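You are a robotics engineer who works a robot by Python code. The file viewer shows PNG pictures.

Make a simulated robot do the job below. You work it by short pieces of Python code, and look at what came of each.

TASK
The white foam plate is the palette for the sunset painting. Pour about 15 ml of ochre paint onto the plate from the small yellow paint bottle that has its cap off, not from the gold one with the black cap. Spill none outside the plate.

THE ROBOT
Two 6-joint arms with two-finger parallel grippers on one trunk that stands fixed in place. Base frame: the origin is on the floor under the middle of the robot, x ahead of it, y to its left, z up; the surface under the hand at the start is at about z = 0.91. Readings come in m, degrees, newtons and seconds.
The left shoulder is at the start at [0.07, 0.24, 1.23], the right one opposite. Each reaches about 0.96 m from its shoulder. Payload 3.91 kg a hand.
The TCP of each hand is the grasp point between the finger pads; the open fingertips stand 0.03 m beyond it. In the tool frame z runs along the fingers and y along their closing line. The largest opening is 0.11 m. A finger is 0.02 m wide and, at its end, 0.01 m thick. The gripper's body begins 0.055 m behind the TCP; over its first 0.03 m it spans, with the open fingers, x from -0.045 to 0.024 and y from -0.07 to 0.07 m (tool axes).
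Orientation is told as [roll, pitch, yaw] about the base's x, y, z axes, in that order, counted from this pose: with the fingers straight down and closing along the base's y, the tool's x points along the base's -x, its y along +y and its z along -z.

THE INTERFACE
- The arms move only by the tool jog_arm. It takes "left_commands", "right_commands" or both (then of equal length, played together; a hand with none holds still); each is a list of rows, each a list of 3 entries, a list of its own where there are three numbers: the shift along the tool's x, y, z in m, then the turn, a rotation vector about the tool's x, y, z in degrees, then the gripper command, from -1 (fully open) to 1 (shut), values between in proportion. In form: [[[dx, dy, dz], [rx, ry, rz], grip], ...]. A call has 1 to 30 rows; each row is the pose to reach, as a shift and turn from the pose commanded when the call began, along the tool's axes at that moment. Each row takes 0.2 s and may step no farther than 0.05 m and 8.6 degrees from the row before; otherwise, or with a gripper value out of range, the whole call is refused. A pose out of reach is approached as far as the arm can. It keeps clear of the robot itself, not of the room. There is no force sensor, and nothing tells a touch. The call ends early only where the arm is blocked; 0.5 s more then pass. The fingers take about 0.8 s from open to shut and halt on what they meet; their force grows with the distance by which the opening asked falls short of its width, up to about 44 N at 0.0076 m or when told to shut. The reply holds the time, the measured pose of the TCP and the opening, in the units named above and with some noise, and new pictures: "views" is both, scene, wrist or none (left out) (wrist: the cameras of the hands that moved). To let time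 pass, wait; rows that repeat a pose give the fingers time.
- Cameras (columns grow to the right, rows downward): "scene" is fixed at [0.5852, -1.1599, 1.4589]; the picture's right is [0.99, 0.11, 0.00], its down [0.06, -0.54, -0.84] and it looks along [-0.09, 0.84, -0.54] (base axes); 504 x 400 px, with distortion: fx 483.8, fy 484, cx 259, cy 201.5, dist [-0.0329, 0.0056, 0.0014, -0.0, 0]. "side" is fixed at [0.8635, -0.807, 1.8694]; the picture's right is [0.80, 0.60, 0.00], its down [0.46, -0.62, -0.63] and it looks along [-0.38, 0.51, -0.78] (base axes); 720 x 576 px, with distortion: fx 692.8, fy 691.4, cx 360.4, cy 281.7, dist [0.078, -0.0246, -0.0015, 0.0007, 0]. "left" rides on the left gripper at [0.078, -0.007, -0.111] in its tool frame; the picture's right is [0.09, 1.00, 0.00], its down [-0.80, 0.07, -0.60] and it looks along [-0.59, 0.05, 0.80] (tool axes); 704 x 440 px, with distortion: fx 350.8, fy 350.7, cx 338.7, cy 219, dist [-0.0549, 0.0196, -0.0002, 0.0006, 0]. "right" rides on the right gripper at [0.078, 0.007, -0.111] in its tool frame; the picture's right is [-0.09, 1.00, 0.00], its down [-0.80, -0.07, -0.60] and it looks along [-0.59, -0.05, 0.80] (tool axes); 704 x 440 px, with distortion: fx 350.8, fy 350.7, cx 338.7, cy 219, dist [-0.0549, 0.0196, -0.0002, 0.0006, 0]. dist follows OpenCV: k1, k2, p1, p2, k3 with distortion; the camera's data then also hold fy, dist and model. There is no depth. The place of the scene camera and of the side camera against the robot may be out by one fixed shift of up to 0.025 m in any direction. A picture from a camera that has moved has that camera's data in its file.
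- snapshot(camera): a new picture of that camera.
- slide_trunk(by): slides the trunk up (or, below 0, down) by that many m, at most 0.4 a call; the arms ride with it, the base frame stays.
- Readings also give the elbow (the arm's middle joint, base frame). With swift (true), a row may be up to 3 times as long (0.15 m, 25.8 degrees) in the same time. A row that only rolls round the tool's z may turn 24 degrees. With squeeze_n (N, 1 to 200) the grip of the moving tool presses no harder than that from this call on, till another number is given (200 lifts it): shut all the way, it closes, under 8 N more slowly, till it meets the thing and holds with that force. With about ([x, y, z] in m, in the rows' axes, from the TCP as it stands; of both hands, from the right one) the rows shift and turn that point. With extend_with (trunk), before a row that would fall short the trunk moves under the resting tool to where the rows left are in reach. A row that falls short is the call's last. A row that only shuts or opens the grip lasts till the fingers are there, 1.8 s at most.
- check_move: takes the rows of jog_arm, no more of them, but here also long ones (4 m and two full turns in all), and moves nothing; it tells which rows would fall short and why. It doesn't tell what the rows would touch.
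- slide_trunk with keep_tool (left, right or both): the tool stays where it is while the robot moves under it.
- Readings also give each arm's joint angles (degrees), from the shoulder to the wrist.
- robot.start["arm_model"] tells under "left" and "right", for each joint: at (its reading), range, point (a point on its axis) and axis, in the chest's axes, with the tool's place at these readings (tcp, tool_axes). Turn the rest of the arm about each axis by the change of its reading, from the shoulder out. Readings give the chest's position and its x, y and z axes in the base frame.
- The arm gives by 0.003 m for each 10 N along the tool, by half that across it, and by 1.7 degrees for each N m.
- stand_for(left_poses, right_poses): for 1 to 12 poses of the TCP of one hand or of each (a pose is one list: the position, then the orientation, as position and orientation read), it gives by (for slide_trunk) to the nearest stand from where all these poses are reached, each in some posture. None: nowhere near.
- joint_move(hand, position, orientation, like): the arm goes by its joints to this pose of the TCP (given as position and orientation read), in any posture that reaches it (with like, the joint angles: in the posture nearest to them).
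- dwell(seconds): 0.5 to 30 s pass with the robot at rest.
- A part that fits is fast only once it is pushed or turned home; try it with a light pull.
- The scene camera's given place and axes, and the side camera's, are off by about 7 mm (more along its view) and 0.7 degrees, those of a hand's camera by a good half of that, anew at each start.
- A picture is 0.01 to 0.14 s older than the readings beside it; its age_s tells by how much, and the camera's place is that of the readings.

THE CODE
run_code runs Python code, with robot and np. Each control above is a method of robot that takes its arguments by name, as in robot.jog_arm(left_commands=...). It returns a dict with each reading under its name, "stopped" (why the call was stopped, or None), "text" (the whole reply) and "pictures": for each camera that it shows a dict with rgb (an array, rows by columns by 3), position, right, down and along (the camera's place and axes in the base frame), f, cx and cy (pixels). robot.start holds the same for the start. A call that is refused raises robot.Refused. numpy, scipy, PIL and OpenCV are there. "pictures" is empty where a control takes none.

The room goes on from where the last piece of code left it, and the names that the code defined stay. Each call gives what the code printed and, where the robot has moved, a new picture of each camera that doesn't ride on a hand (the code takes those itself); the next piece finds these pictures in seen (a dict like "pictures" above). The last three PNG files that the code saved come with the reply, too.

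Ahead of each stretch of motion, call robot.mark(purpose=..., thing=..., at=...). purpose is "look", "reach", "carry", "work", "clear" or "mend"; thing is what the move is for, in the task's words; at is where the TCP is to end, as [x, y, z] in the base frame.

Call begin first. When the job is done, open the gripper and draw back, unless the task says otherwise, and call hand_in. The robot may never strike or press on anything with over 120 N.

Request:
begin()

```text
The code runs in /workdir/runs/start0.
time_s: 0.0
left_position: [0.4499, 0.3776, 1.1095]
left_orientation: [0.0, 0.0, 0.0]
left_finger_gap: 0.11
left_joint angles: [-19.0, 143.7, 0.0, 122.4, 129.9, -46.8, 25.7]
left_elbow: [0.1944, 0.4829, 1.5341]
right_position: [0.3935, -0.5333, 1.2124]
right_orientation: [0.1, 0.2, 0.1]
right_finger_gap: 0.1102
right_joint angles: [21.2, 98.8, 0.0, 111.4, 106.0, -106.5, 22.1]
right_elbow: [0.0652, -0.6457, 1.2969]
trunk travel left (down, up): [-0.725, 0.215]
chest position: [0.0014, -0.0001, 1.2288]
chest axes: [[1.0, 0.0, -0.002], [0.0, 1.0, 0.0007], [0.002, -0.0007, 1.0]]
at 0 s; pictures: scene, side
```

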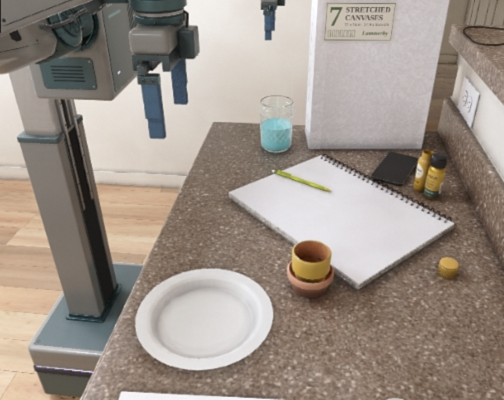

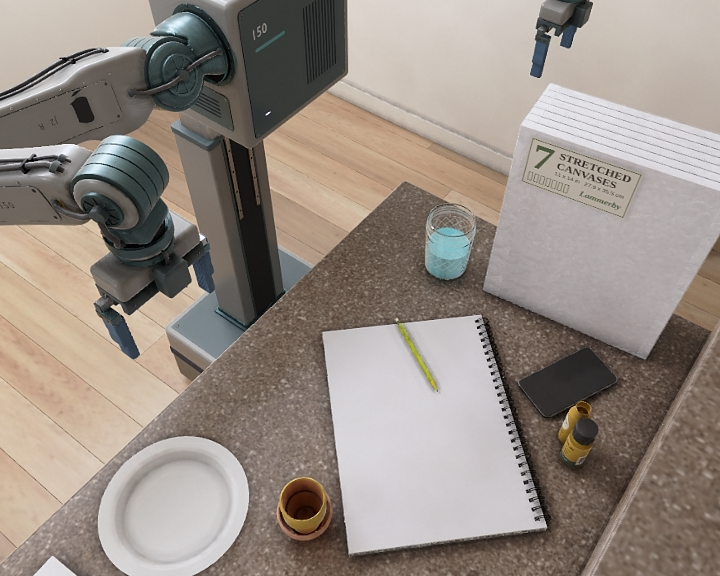

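```python
from PIL import Image
import cv2, json
print(robot.start.keys())
print(robot.start['text'])
print(robot.start['arm_model'])
P=robot.start['pictures']
for k,v in P.items():
    print(k,{a:b for a,b in v.items() if a!='rgb'})
def crop(p,x0,y0,x1,y1,s,name):
    im=Image.fromarray(p['rgb']).crop((x0,y0,x1,y1)).resize(((x1-x0)*s,(y1-y0)*s),Image.BICUBIC); im.save(name)
crop(P['scene'],380,130,480,290,6,'a.png')
crop(P['side'],520,370,640,490,8,'b.png')
r=robot.snapshot(camera='right')
print(r['text'])
Image.fromarray(r['pictures']['right']['rgb']).save('c.png')
```

```text
dict_keys(['stopped', 'text', 'time_s', 'left_position', 'left_orientation', 'left_finger_gap', 'left_joint angles', 'left_elbow', 'right_position', 'right_orientation', 'right_finger_gap', 'right_joint angles', 'right_elbow', 'trunk travel left (down, up)', 'chest position', 'chest axes', 'pictures', 'arm_model'])
time_s: 0.0
left_position: [0.4499, 0.3776, 1.1095]
left_orientation: [0.0, 0.0, 0.0]
left_finger_gap: 0.11
left_joint angles: [-19.0, 143.7, 0.0, 122.4, 129.9, -46.8, 25.7]
left_elbow: [0.1944, 0.4829, 1.5341]
right_position: [0.3935, -0.5333, 1.2124]
right_orientation: [0.1, 0.2, 0.1]
right_finger_gap: 0.1102
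right_joint angles: [21.2, 98.8, 0.0, 111.4, 106.0, -106.5, 22.1]
right_elbow: [0.0652, -0.6457, 1.2969]
trunk travel left (down, up): [-0.725, 0.215]
chest position: [0.0014, -0.0001, 1.2288]
chest axes: [[1.0, 0.0, -0.002], [0.0, 1.0, 0.0007], [0.002, -0.0007, 1.0]]
{'left': {'at': [-18.96, 143.73, 0.0, 122.42, 129.94, -46.76, 25.75], 'range': [[-66.0, 170.0], [-23.0, 147.0], [0.0, 0.0], [2.0, 144.0], [-164.0, 164.0], [-115.0, 115.0], [-172.0, 172.0]], 'point': [[0.0676, 0.1666, 0.0007], [0.0676, 0.2408, 0.0007], [0.0996, 0.3137, 0.0945], [0.1933, 0.4836, 0.3069], [0.2838, 0.457, 0.2378], [0.4452, 0.3793, 0.0709], [0.4454, 0.3792, 0.016]], 'axis': [[0.0, -1.0, 0.0007], [0.9464, -0.0002, -0.323], [0.0, 0.0, 0.0], [-0.1911, 0.8059, -0.5604], [-0.6593, 0.3176, 0.6815], [-0.4349, -0.9005, -0.0011], [-0.0048, 0.0011, 1.0]], 'slides': [False, False, False, False, False, False, False], 'tcp': [0.4461, 0.3791, -0.119], 'tool_axes': [[-1.0, 0.0005, -0.0048], [0.0005, 1.0, -0.0011], [0.0048, -0.0011, -1.0]]}, 'right': {'at': [21.23, 98.84, 0.0, 111.4, 106.04, -106.5, 22.09], 'range': [[-66.0, 170.0], [-23.0, 147.0], [0.0, 0.0], [2.0, 144.0], [-164.0, 164.0], [-115.0, 115.0], [-172.0, 172.0]], 'point': [[0.0676, -0.165, 0.0009], [0.0676, -0.2392, 0.001], [0.0607, -0.3607, 0.0187], [0.0633, -0.6442, 0.0672], [0.1713, -0.6211, 0.1055], [0.3886, -0.5328, 0.1756], [0.3887, -0.5328, 0.1206]], 'axis': [[0.0, -1.0, 0.0007], [-0.9314, -0.0002, -0.3639], [0.0, 0.0, 0.0], [-0.3596, 0.1542, 0.9203], [0.8876, 0.3608, 0.2863], [0.376, -0.9266, 0.002], [0.003, -0.0009, -1.0]], 'slides': [False, False, False, False, False, False, False], 'tcp': [0.3891, -0.5329, -0.0144], 'tool_axes': [[-1.0, 0.0001, -0.003], [0.0001, 1.0, -0.0009], [0.003, -0.0009, -1.0]]}}
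scene {'position': array([ 0.5852, -1.1599,  1.4589]), 'right': array([0.9944, 0.1058, 0.    ]), 'down': array([ 0.0569, -0.5351, -0.8428]), 'along': array([-0.0892,  0.8381, -0.5382]), 'f': 483.8, 'cx': 259.0, 'cy': 201.5, 'fy': 484.0, 'dist': array([-0.0329,  0.0056,  0.0014, -0.    ,  0.    ]), 'model': 'radial', 'age_s': 0.018}
right {'position': array([ 0.3159, -0.5263,  1.3228]), 'right': array([8.800e-02, 9.961e-01, 5.000e-04]), 'down': array([ 0.8011, -0.0711,  0.5944]), 'along': array([ 0.5921, -0.0519, -0.8042]), 'f': 350.8, 'cx': 338.7, 'cy': 219.0, 'fy': 350.7, 'dist': array([-0.0549,  0.0196, -0.0002,  0.0006,  0.    ]), 'model': 'radial', 'age_s': 0.046}
left {'position': array([0.3739, 0.3701, 1.2208]), 'right': array([-0.0878,  0.9962,  0.0017]), 'down': array([0.8005, 0.0695, 0.5953]), 'along': array([ 0.5928,  0.0535, -0.8036]), 'f': 350.8, 'cx': 338.7, 'cy': 219.0, 'fy': 350.7, 'dist': array([-0.0549,  0.0196, -0.0002,  0.0006,  0.    ]), 'model': 'radial', 'age_s': 0.043}
side {'position': array([ 0.8635, -0.807 ,  1.8694]), 'right': array([0.8017, 0.5978, 0.    ]), 'down': array([ 0.4637, -0.6219, -0.631 ]), 'along': array([-0.3772,  0.5059, -0.7757]), 'f': 692.8, 'cx': 360.4, 'cy': 281.7, 'fy': 691.4, 'dist': array([ 0.078 , -0.0246, -0.0015,  0.0007,  0.    ]), 'model': 'radial', 'age_s': 0.018}
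taken
at 0 s; pictures: a.png, b.png, c.png
```

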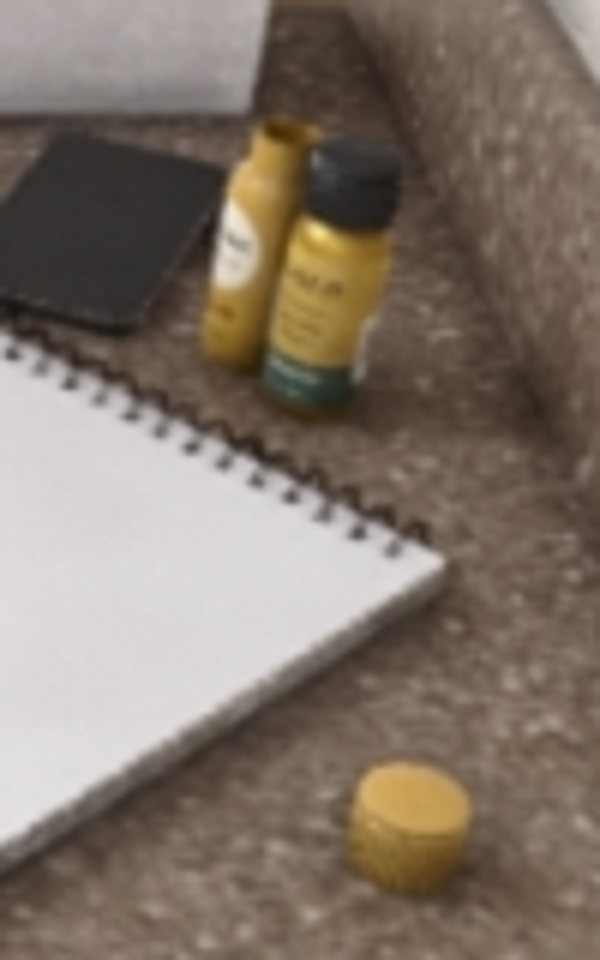

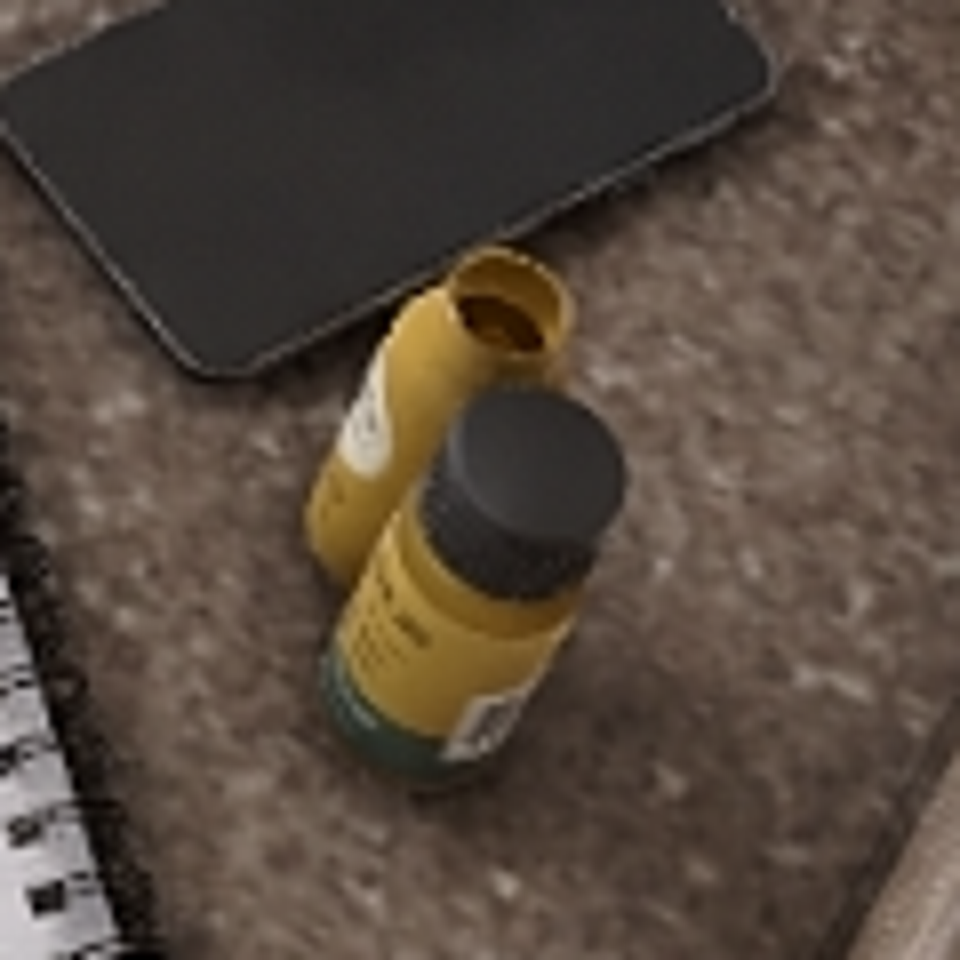

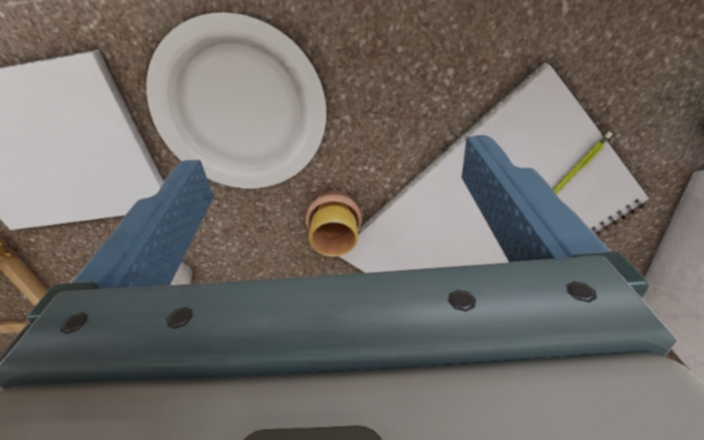

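```python
def ray(p,u,v):
    K=np.array([[p['f'],0,p['cx']],[0,p['fy'],p['cy']],[0,0,1]])
    n=cv2.undistortPoints(np.array([[[u,v]]],float),K,np.array(p['dist'],float))[0,0]
    d=n[0]*np.array(p['right'])+n[1]*np.array(p['down'])+np.array(p['along'])
    return np.array(p['position']),d/np.linalg.norm(d)
def onz(p,u,v,z):
    o,d=ray(p,u,v); return o+d*(z-o[2])/d[2]
def tri(*obs):
    A=np.zeros((3,3));b=np.zeros(3);R=[]
    for p,u,v in obs:
        o,d=ray(p,u,v);M=np.eye(3)-np.outer(d,d);A+=M;b+=M@o;R.append((o,M))
    x=np.linalg.solve(A,b)
    return x.round(4),[round(np.linalg.norm(M@(x-o)),4) for o,M in R]
def proj(p,X):
    X=np.atleast_2d(X)-np.array(p['position'])
    C=np.stack([X@p['right'],X@p['down'],X@p['along']],1)
    K=np.array([[p['f'],0,p['cx']],[0,p['fy'],p['cy']],[0,0,1]])
    return cv2.projectPoints(C,np.zeros(3),np.zeros(3),K,np.array(p['dist'],float))[0][:,0]
S,D,Rr,L=P['scene'],P['side'],P['right'],P['left']
print('yellow mouth',tri((S,380+290/6-.5,130+134/6-.5),(D,520+510/8-.5,370+300/8-.5)))
print('black cap top',tri((S,380+358/6-.5,130+162/6-.5),(D,520+540/8-.5,370+465/8-.5)))
print('pad corners')
print(tri((S,229,193),(D,322,331),(Rr,546,63)))
print(tri((S,322,154),(D,481,315),(Rr,648,199)))
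print(tri((S,454,224),(D,546,528)))
print(tri((S,358,283),(D,349,553)))
print('pot top',tri((S,311.5,252),(D,303,498),(Rr,333,238)))
print('plate',tri((S,204,316),(D,174,507),(Rr,236,98)))
for n,(u,v) in dict(canvBL=(307,148),canvBR=(421,148)).items(): print(n,onz(S,u,v,.91))
for n,(u,v) in dict(canvBL=(484,290),canvBR=(645,358),edge1=(405,182),edge2=(0,560),wall1=(710,333),wall2=(582,575)).items(): print(n,onz(D,u,v,.91))
Image.fromarray(L['rgb']).save('a.png')
Image.fromarray(S['rgb']).resize((1512,1200),Image.BICUBIC).save('b.png')
Image.fromarray(D['rgb']).resize((1440,1152),Image.BICUBIC).save('c.png')
```

```text
yellow mouth (array([ 0.8297, -0.2501,  1.0194]), [np.float64(0.0035), np.float64(0.0035)])
black cap top (array([ 0.8464, -0.278 ,  1.0237]), [np.float64(0.0027), np.float64(0.0027)])
pad corners
(array([ 0.4233, -0.3144,  0.9311]), [np.float64(0.0091), np.float64(0.0049), np.float64(0.0052)])
(array([ 0.6153, -0.127 ,  0.9328]), [np.float64(0.0112), np.float64(0.006), np.float64(0.0076)])
(array([ 0.8641, -0.3966,  0.9457]), [np.float64(0.0031), np.float64(0.0031)])
(array([ 0.6763, -0.5785,  0.9467]), [np.float64(0.0029), np.float64(0.0029)])
pot top (array([ 0.5967, -0.5622,  0.9849]), [np.float64(0.0074), np.float64(0.0075), np.float64(0.0049)])
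plate (array([ 0.4382, -0.6574,  0.92  ]), [np.float64(0.0116), np.float64(0.008), np.float64(0.0081)])
canvBL [ 0.58922598 -0.03989216  0.91      ]
canvBR [ 0.88022409 -0.00749651  0.91      ]
canvBL [ 0.58301591 -0.06624147  0.91      ]
canvBR [ 0.86164448 -0.03422295  0.91      ]
edge1 [0.3138541  0.08063235 0.91      ]
edge2 [ 0.29954936 -0.8460788   0.91      ]
wall1 [0.92633114 0.07599719 0.91      ]
wall2 [ 0.92602925 -0.4059095   0.91      ]
at 0 s; pictures: a.png, b.png, c.png
```

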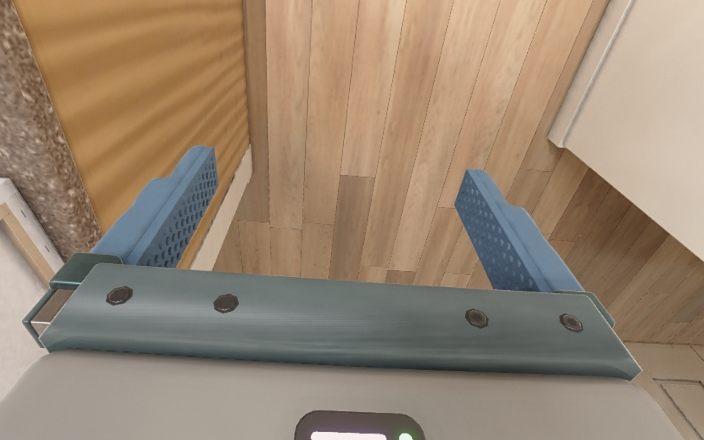

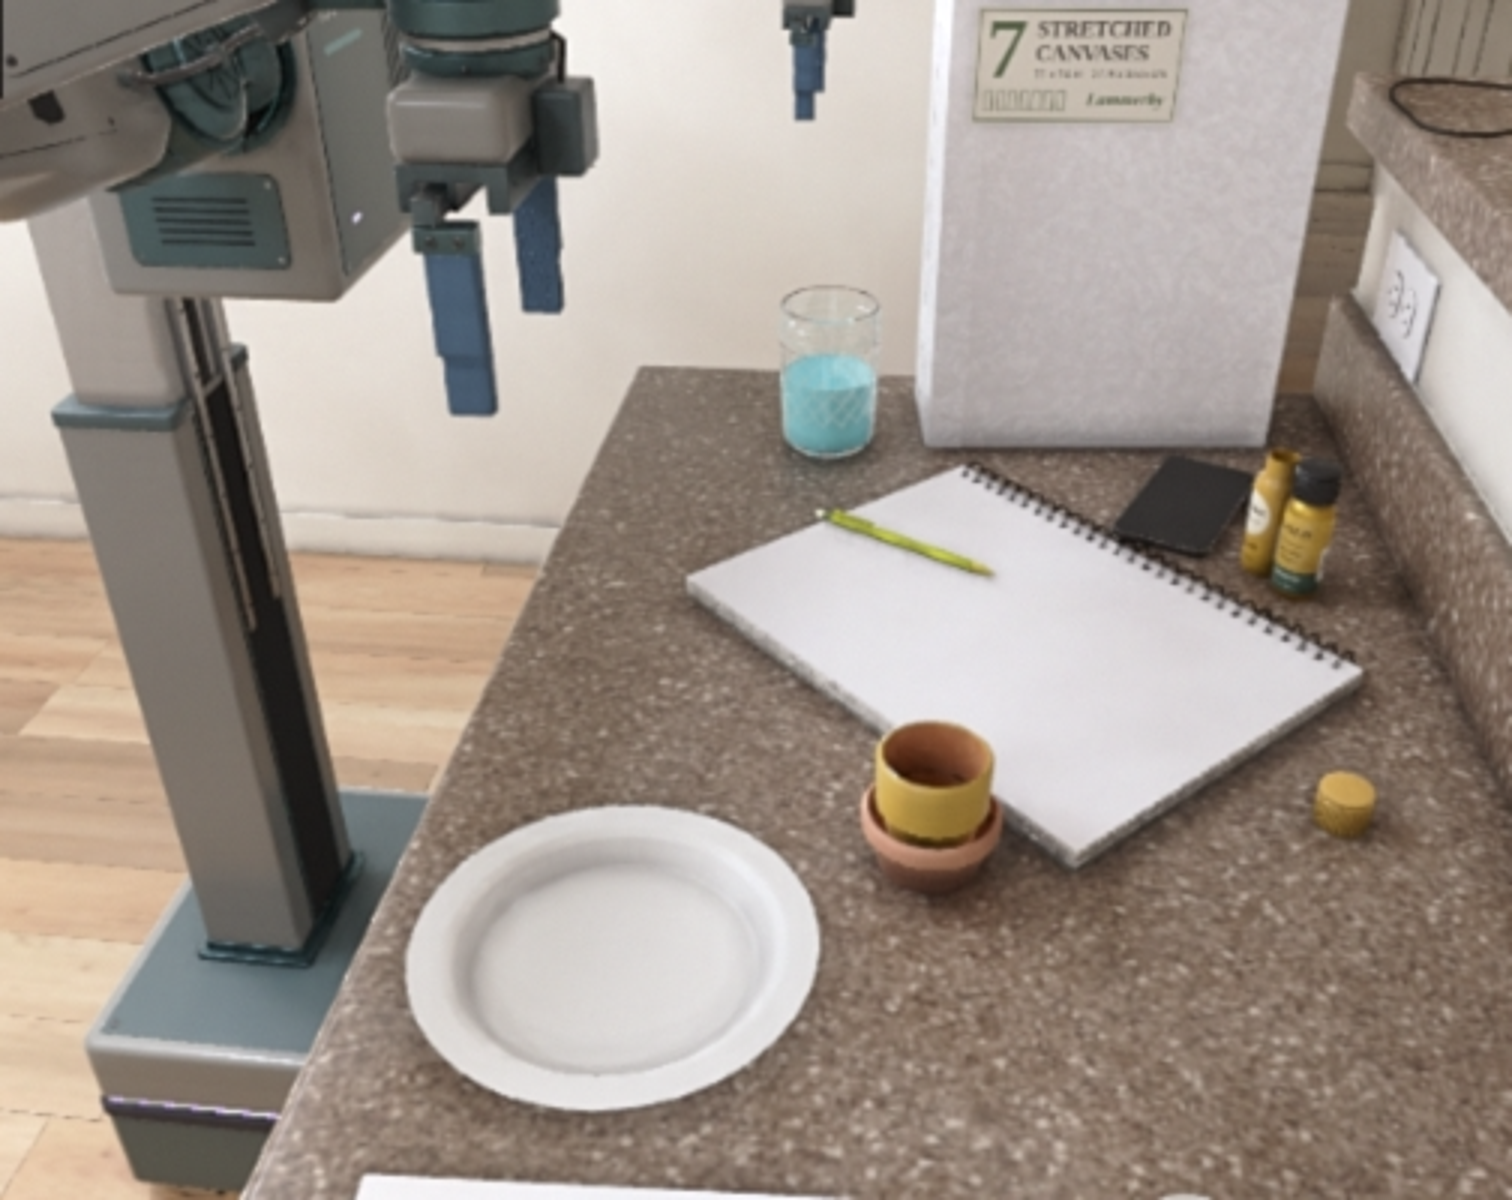

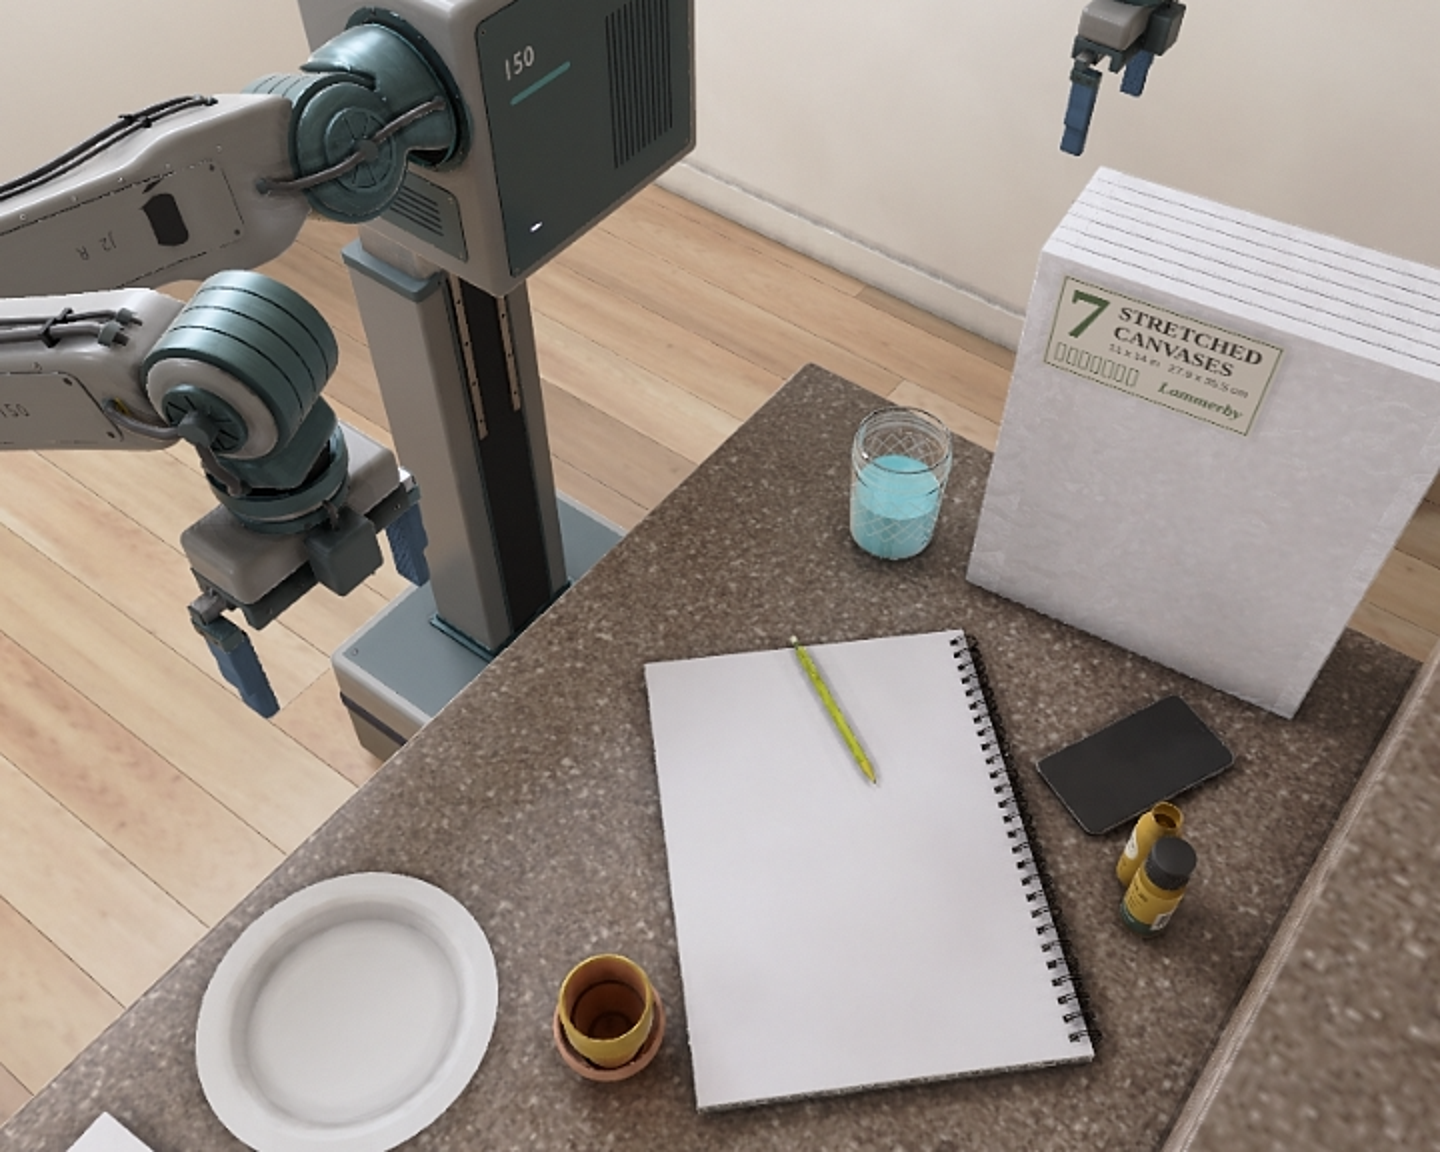

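```python
from scipy.spatial.transform import Rotation as Ro, Slerp
from scipy.optimize import least_squares
AM=robot.start['arm_model']['right']
CH=np.array(robot.start['chest position']); CA=np.array(robot.start['chest axes']).T
R0=np.diag([-1.,1,-1])
def rpy2R(o): return Ro.from_euler('xyz',o,degrees=True).as_matrix()@R0
def R2rpy(R): return Ro.from_matrix(R@R0.T).as_euler('xyz',degrees=True)
IDX=[0,1,3,4,5,6]
def fk(q,dz=0,full=False):
    Rm=np.eye(3);t=np.zeros(3);pts=[]
    for i in range(7):
        p=np.array(AM['point'][i]);a=np.array(AM['axis'][i])
        pts.append(Rm@p+t)
        if i==2: continue
        Ri=Ro.from_rotvec(a/np.linalg.norm(a)*np.radians(q[i]-AM['at'][i])).as_matrix()
        t=Rm@(p-Ri@p)+t;Rm=Rm@Ri
    pos=CA@(Rm@np.array(AM['tcp'])+t)+CH+[0,0,dz];R=CA@Rm@np.array(AM['tool_axes']).T
    if full: return pos,R,[CA@p+CH+[0,0,dz] for p in pts]
    return pos,R
lo=np.array([AM['range'][i][0] for i in IDX]);hi=np.array([AM['range'][i][1] for i in IDX])
def ex(x): return np.array([x[0],x[1],0,x[2],x[3],x[4],x[5]])
def ik(pos,R,q0,dz=0,bounded=True):
    def f(x):
        p,Rr_=fk(ex(x),dz);return np.r_[(p-pos)*5,Ro.from_matrix(Rr_@R.T).as_rotvec()]
    x0=np.array(q0,float)[IDX]
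    s=least_squares(f,np.clip(x0,lo+.01,hi-.01),bounds=(lo,hi)) if bounded else least_squares(f,x0)
    return ex(s.x),np.linalg.norm(s.fun)
def allik(pos,R,dz=0,n=25):
    rng=np.random.default_rng(0);out=[]
    for i in range(n):
        q,e=ik(pos,R,ex(rng.uniform(lo,hi)),dz)
        if e<2e-3 and not any(np.abs(q-o).max()<2 for o in out): out.append(q)
    return out
def graspR(head,th,top=True):
    h=np.array([np.cos(np.radians(head)),np.sin(np.radians(head)),0]);Z=np.array([0,0,1.]);t=np.radians(th)
    z=np.sin(t)*h-np.cos(t)*Z;x=np.cos(t)*h+np.sin(t)*Z
    if not top:x=-x
    return np.stack([x,np.cross(z,x),z],1)
np.set_printoptions(precision=4,suppress=True,linewidth=150)
q0=np.array(robot.start['right_joint angles'])
print(fk(q0))
for top in (True,False):
  for head,th in ((-55,45),(-45,55),(-55,35)):
    R=graspR(head,th,top);p=np.array([.825,-.245,.975])
    for q in allik(p,R,n=14):
        pts=fk(q,0,True)[2];print(top,head,th,R2rpy(R).round(0),q.round(0),'elbow',pts[3].round(2),'wrist',pts[5].round(2))
```

```text
(array([ 0.3906, -0.533 ,  1.2129]), array([[-1.    ,  0.0002,  0.0007],
       [ 0.0002,  1.    , -0.0002],
       [-0.0007, -0.0002, -1.    ]]))
True -55 45 [  0.  45. 125.] [ 53. -10.   0.  57. 136.  85.  55.] elbow [ 0.4  -0.17  1.  ] wrist [ 0.75 -0.13  1.11]
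True -55 45 [  0.  45. 125.] [  53.  -10.    0.   57.  -44.  -85. -125.] elbow [ 0.41 -0.17  1.  ] wrist [ 0.75 -0.13  1.11]
True -45 55 [  0.  55. 135.] [ 47. -10.   0.  65. 132.  74.  47.] elbow [ 0.38 -0.17  0.97] wrist [ 0.71 -0.13  1.08]
True -45 55 [  0.  55. 135.] [  47.  -10.    0.   65.  -48.  -74. -133.] elbow [ 0.38 -0.17  0.97] wrist [ 0.71 -0.13  1.08]
True -55 35 [  0.  35. 125.] [ 57.  -8.   0.  54. 146.  91.  54.] elbow [ 0.42 -0.19  1.02] wrist [ 0.76 -0.16  1.13]
True -55 35 [  0.  35. 125.] [  57.   -7.    0.   54.  -34.  -91. -126.] elbow [ 0.42 -0.19  1.02] wrist [ 0.76 -0.16  1.13]
False -55 45 [ -0. -45. -55.] [  53.  -10.    0.   57.  136.   85. -125.] elbow [ 0.4  -0.17  1.  ] wrist [ 0.75 -0.13  1.11]
False -55 45 [ -0. -45. -55.] [ 53. -10.   0.  57. -44. -85.  55.] elbow [ 0.41 -0.17  1.  ] wrist [ 0.75 -0.14  1.11]
False -45 55 [ -0. -55. -45.] [  47.  -10.    0.   65.  132.   74. -133.] elbow [ 0.38 -0.17  0.97] wrist [ 0.71 -0.13  1.08]
False -45 55 [ -0. -55. -45.] [ 47. -10.   0.  65. -48. -74.  47.] elbow [ 0.38 -0.17  0.97] wrist [ 0.71 -0.14  1.08]
False -55 35 [ -0. -35. -55.] [  57.   -8.    0.   54.  146.   91. -126.] elbow [ 0.42 -0.19  1.02] wrist [ 0.76 -0.16  1.13]
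False -55 35 [ -0. -35. -55.] [ 57.  -7.   0.  54. -34. -91.  54.] elbow [ 0.42 -0.19  1.02] wrist [ 0.76 -0.16  1.13]
at 0 s; pictures: none, as the robot has not moved
```

```python
def avg(cam,n=6):
    ps=[robot.snapshot(camera=cam)['pictures'][cam] for i in range(n)]
    p=dict(ps[-1]);p['rgb']=np.mean([q['rgb'].astype(float) for q in ps],0).round().astype(np.uint8)
    for k in ('position','right','down','along'): p[k]=np.mean([q[k] for q in ps],0)
    return p
S,D,Rr=avg('scene'),avg('side'),avg('right')
def tiles(p,pts,name,w=12,s=12,cols=5):
    ims=[]
    big=cv2.copyMakeBorder(p['rgb'],w,w,w,w,cv2.BORDER_CONSTANT)
    for u,v in pts:
        t=cv2.resize(big[v:v+2*w+1,u:u+2*w+1],None,fx=s,fy=s,interpolation=cv2.INTER_CUBIC).copy()
        c=w*s+s//2
        cv2.drawMarker(t,(c,c),(255,0,0),cv2.MARKER_CROSS,10,1)
        cv2.putText(t,f'{u},{v}',(3,14),0,.5,(255,0,0),1);ims.append(t)
    while len(ims)%cols: ims.append(np.zeros_like(ims[0]))
    Image.fromarray(np.vstack([np.hstack(ims[i:i+cols]) for i in range(0,len(ims),cols)])).save(name)
tiles(S,[(157,137),(181,103),(268,39),(229,193),(322,154),(454,224),(358,283),(331,191),(273,171),(213,122),(308,148),(421,148),(120,392),(325,40),(391,40)],'a.png')
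tiles(D,[(133,356),(208,291),(536,76),(322,331),(481,315),(546,528),(349,553),(438,391),(396,319),(405,182),(484,290),(646,358),(53,556),(522,181),(623,218)],'b.png')
tiles(Rr,[(190,161),(478,136),(546,63),(648,199),(609,135),(98,50),(340,257),(333,238),(236,13),(326,110)],'c.png')
```

```text
at 0 s; pictures: a.png, b.png, c.png
```

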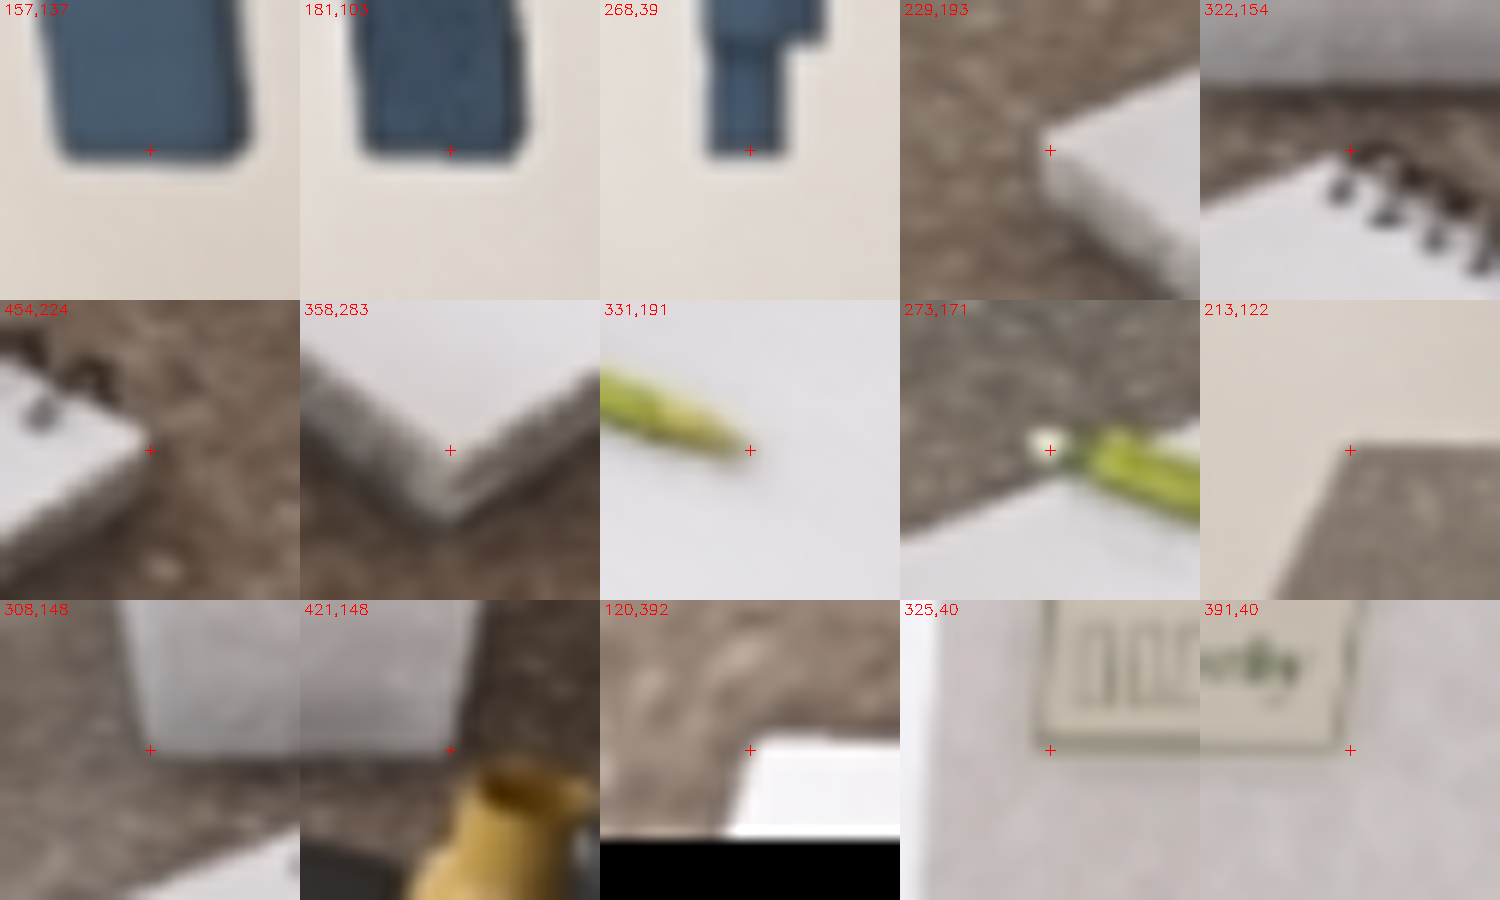

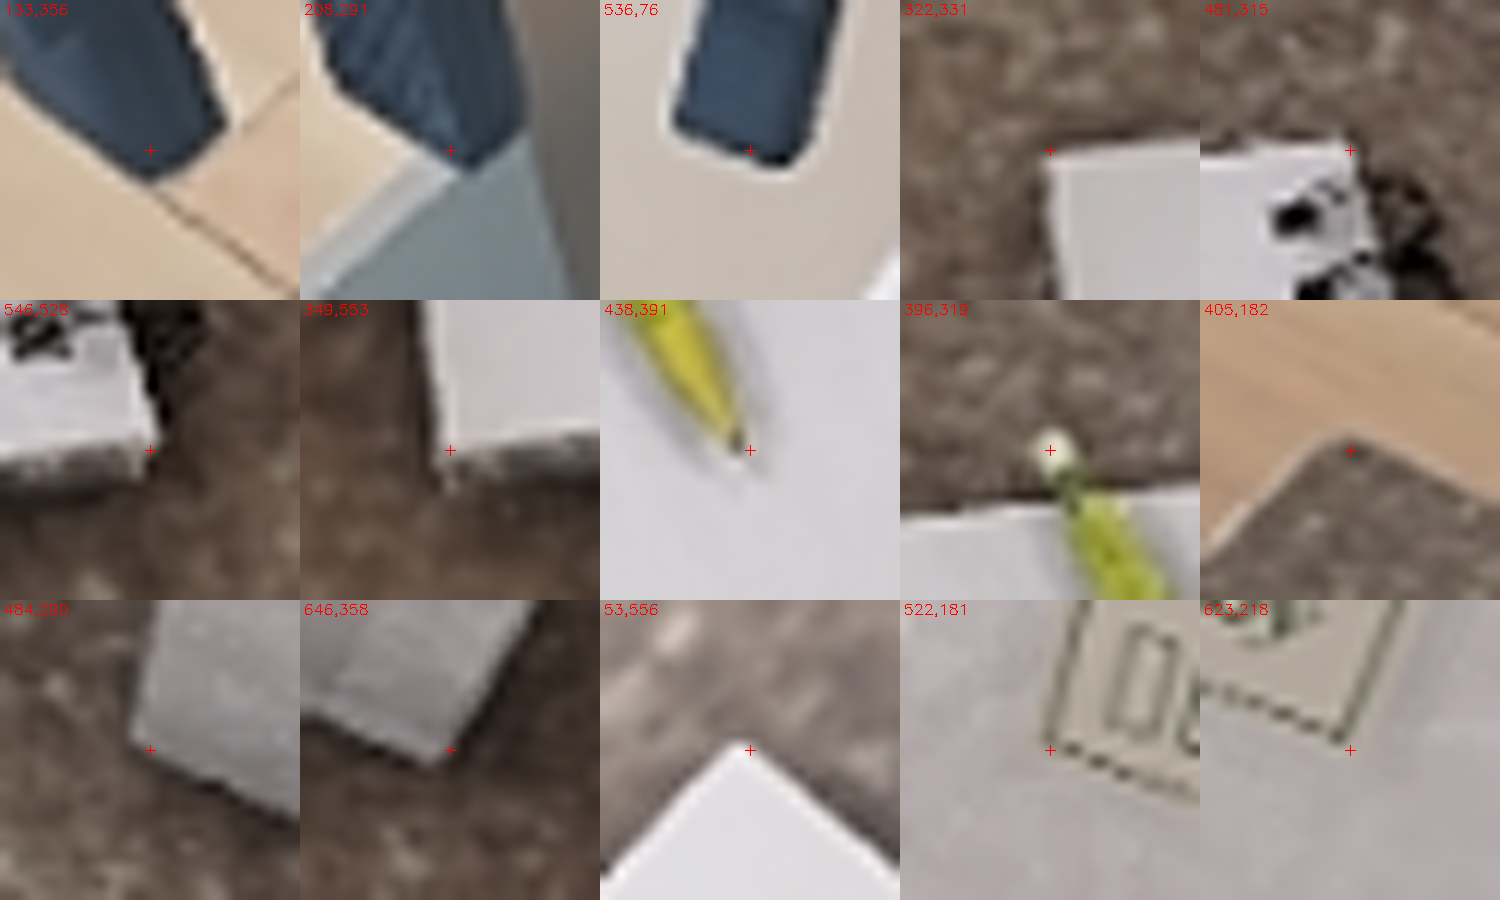

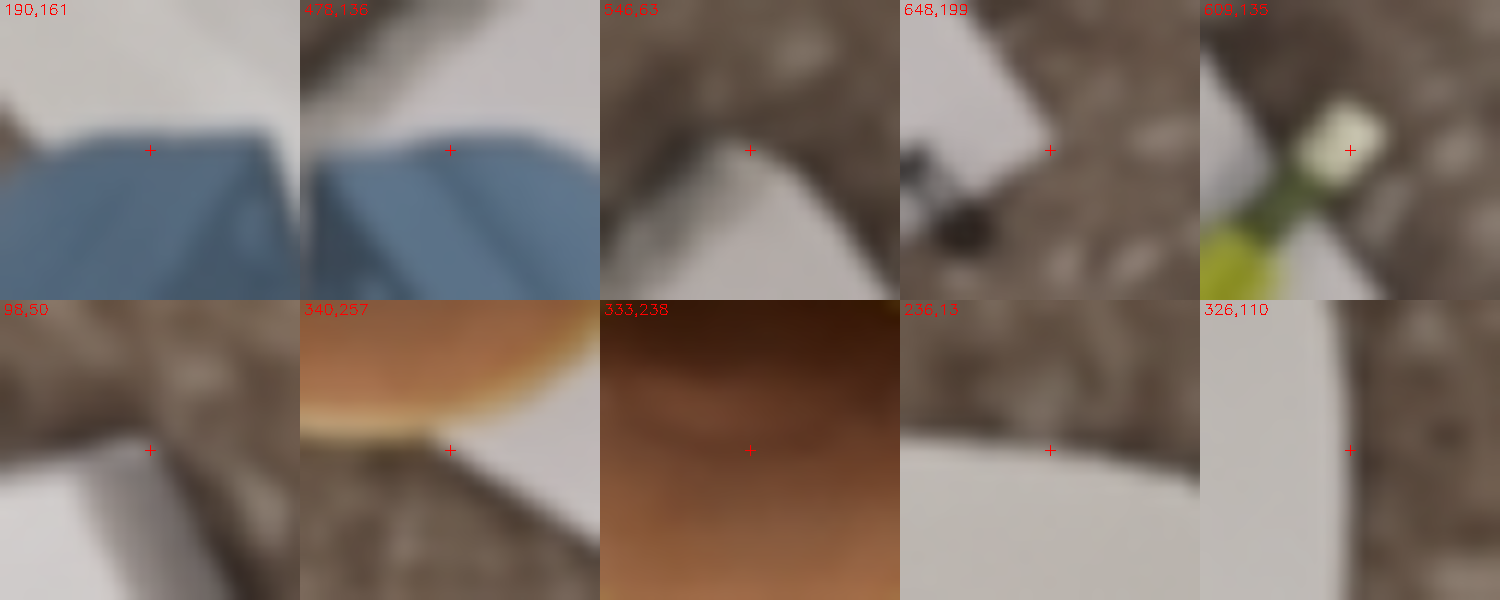

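```python
def corr(p,dt,rv,tool=None):
    q=dict(p);dt=np.array(dt);rv=np.array(rv)
    if tool is not None: dt=tool@dt;rv=tool@rv
    M=Ro.from_rotvec(rv).as_matrix();q['position']=p['position']+dt
    for k in('right','down','along'):q[k]=M@p[k]
    return q
pr=np.array(robot.start['right_position']);RR=rpy2R(robot.start['right_orientation']);pl=np.array(robot.start['left_position'])
def T(x,y,z=.03):return pr+RR@[x,y,z]
known=[('S',T(0,-.065),(156.5,138)),('S',T(0,.055),(180,103.7)),('S',pl+[0,-.065,-.03],(267.7,39.6)),
('D',T(-.01,-.065),(133,358.7)),('D',T(-.01,-.055),(139.5,354)),('D',T(-.01,.055),(209.8,293.2)),('D',T(.01,.055),(198.5,286)),('D',T(-.01,.065),(214.3,289.3)),
('D',pl+[-.01,-.065,-.03],(529.3,74.2)),('D',pl+[.01,-.065,-.03],(538.8,77.7)),
('W',T(.01,-.055),(199.8,159.5)),('W',T(.01,.055),(467,137))]
shared={'padA':dict(S=(228,192),D=(321.3,331.5),W=(547.5,63)),'padB':dict(S=(321.5,154),D=(481,314.3),W=(648.5,198.3)),
'padC':dict(S=(454,223),D=(547,527.3)),'padD':dict(S=(358,283.5),D=(348.3,553.7)),'pentip':dict(S=(331,191.5),D=(437.3,391.2)),
'eraser':dict(S=(272.8,170.6),D=(396.2,319),W=(608.3,134.3)),'corner':dict(S=(212.5,121.5),D=(404.7,180.5)),
'cBL':dict(S=(307.7,148.5),D=(482.5,289.7)),'cBR':dict(S=(421.3,148.5),D=(645,359.7)),'canv':dict(S=(120.3,390.7),D=(52.2,555),W=(92,51.7)),
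'lab1':dict(S=(324,39.8),D=(521.8,180.7)),'lab2':dict(S=(390.2,39.8),D=(622.3,217.4)),'pot':dict(S=(311.5,252),D=(303,498),W=(333,238))}
names=list(shared);base={'S':S,'D':D,'W':Rr}
X0=np.array([tri(*[(base[c],*uv) for c,uv in shared[n].items()])[0] for n in names])
def cams(x): return {'S':corr(S,x[0:3]+x[3:6],x[6:9]),'D':corr(D,x[0:3]+x[9:12],x[12:15]),'W':corr(Rr,x[15:18],x[18:21],RR)}
def res(x):
    C=cams(x);X=x[21:].reshape(-1,3);r=[x[0:3]/.014,x[3:6]/.005,x[6:9]/.008,x[9:12]/.005,x[12:15]/.008,x[15:18]/.003,x[18:21]/.005]
    for c,Xk,uv in known:r.append((proj(C[c],Xk)[0]-uv)/(1.2 if c!='W' else 2.5))
    for i,n in enumerate(names):
        for c,uv in shared[n].items():r.append((proj(C[c],X[i])[0]-uv)/.7)
    z=lambda n:X[names.index(n),2]
    r.append([(z('padA')-z(k))/.001 for k in('padB','padC','padD')]);r.append([(z('corner')-z(k))/.002 for k in('cBL','cBR')]);r.append([(z('corner')-.91)/.005])
    return np.concatenate(r)
s=least_squares(res,np.r_[np.zeros(21),X0.ravel()]);xb=s.x;print(s.cost,xb[:21].reshape(-1,3));print(res(xb)[21:].round(1))
for n,X in zip(names,xb[21:].reshape(-1,3)):print(n,X)
C=cams(xb);Sc,Dc,Wc=C['S'],C['D'],C['W']
print('yellow mouth',tri((Sc,380+290/6-.5,130+134/6-.5),(Dc,520+510/8-.5,370+300/8-.5)))
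print('black cap top',tri((Sc,380+358/6-.5,130+162/6-.5),(Dc,520+540/8-.5,370+465/8-.5)))
print('plate',tri((Sc,204,316),(Dc,174,507),(Wc,236,98)))
# ledge edge: planes through the lines seen in both cameras
def plane(p,a,b):
    o,d1=ray(p,*a);_,d2=ray(p,*b);n=np.cross(d1,d2);return n/np.linalg.norm(n),o
n1,o1=plane(Sc,(452,25),(503,60));n2,o2=plane(Dc,(719,325),(590,575))
for y in(-.4,-.25,-.1):
    A=np.array([n1[[0,2]],n2[[0,2]]]);b=[n1@o1-n1[1]*y,n2@o2-n2[1]*y];print('ledge',y,np.linalg.solve(A,b))
print(onz(Sc,437,132,.91),onz(Sc,503,267,.91))
crop(S,405,138,460,208,14,'a.png');crop(D,548,390,612,478,12,'b.png');crop(S,400,0,504,140,7,'c.png')
```

```text
15.852762066028992 [[ 0.0053  0.015  -0.0116]
 [-0.0029  0.0003  0.0001]
 [-0.0034  0.0057  0.0043]
 [ 0.0036  0.0016 -0.0016]
 [ 0.0016  0.0015  0.0051]
 [-0.0051  0.0014  0.0059]
 [-0.0064 -0.0038  0.0007]]
[ 0.1  0.1 -0.3 -0.2 -0.  -0.2  0.9  0.6  1.1 -0.4 -0.4  0.2 -0.6 -0.1  0.7 -0.7  0.  -0.1  0.1  0.1  0.7 -0.2 -1.6 -0.3 -0.7  0.2 -0.4  0.4  0.5
  0.6 -1.   0.7  0.6 -0.3 -0.2  0.2  0.3 -0.2 -0.2 -0.   0.2  0.4 -0.  -0.3  0.4  0.3 -0.2 -0.3  0.1 -0.5  0.1  0.2 -0.1 -0.2  0.7 -0.6 -0.5 -0.1
  0.5  0.5 -0.2 -0.4 -0.3  0.2  0.1  0.1  0.3  0.1 -0.2 -0.2 -0.  -0.   0.1  0.1 -0.1 -0.1 -0.  -0.   0.   0.  -0.6 -0.9 -0.4  1.3  0.8 -0.1 -0.2
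  0.2 -0.1 -0.2 -0.2 -0.5]
padA [ 0.4261 -0.3061  0.924 ]
padB [ 0.6173 -0.1169  0.9242]
padC [ 0.8671 -0.3713  0.9239]
padD [ 0.6774 -0.5587  0.9241]
pentip [ 0.6391 -0.286   0.926 ]
eraser [ 0.5121 -0.2143  0.9297]
corner [0.3181 0.0908 0.9076]
cBL [ 0.5865 -0.0576  0.9079]
cBR [ 0.8665 -0.0274  0.908 ]
canv [ 0.3701 -0.7872  0.923 ]
lab1 [ 0.609  -0.0576  1.1748]
lab2 [ 0.7531 -0.0425  1.175 ]
pot [ 0.6002 -0.5538  0.9792]
yellow mouth (array([ 0.8314, -0.2239,  0.9965]), [np.float64(0.0007), np.float64(0.0007)])
black cap top (array([ 0.8485, -0.2522,  1.0009]), [np.float64(0.0), np.float64(0.0)])
plate (array([ 0.4428, -0.6486,  0.9145]), [np.float64(0.0059), np.float64(0.003), np.float64(0.0067)])
ledge -0.4 [0.9166 1.2108]
ledge -0.25 [0.9159 1.2015]
ledge -0.1 [0.9153 1.1923]
[0.9245 0.0733 0.91  ] [ 0.9282 -0.476   0.91  ]
at 0 s; pictures: a.png, b.png, c.png
```

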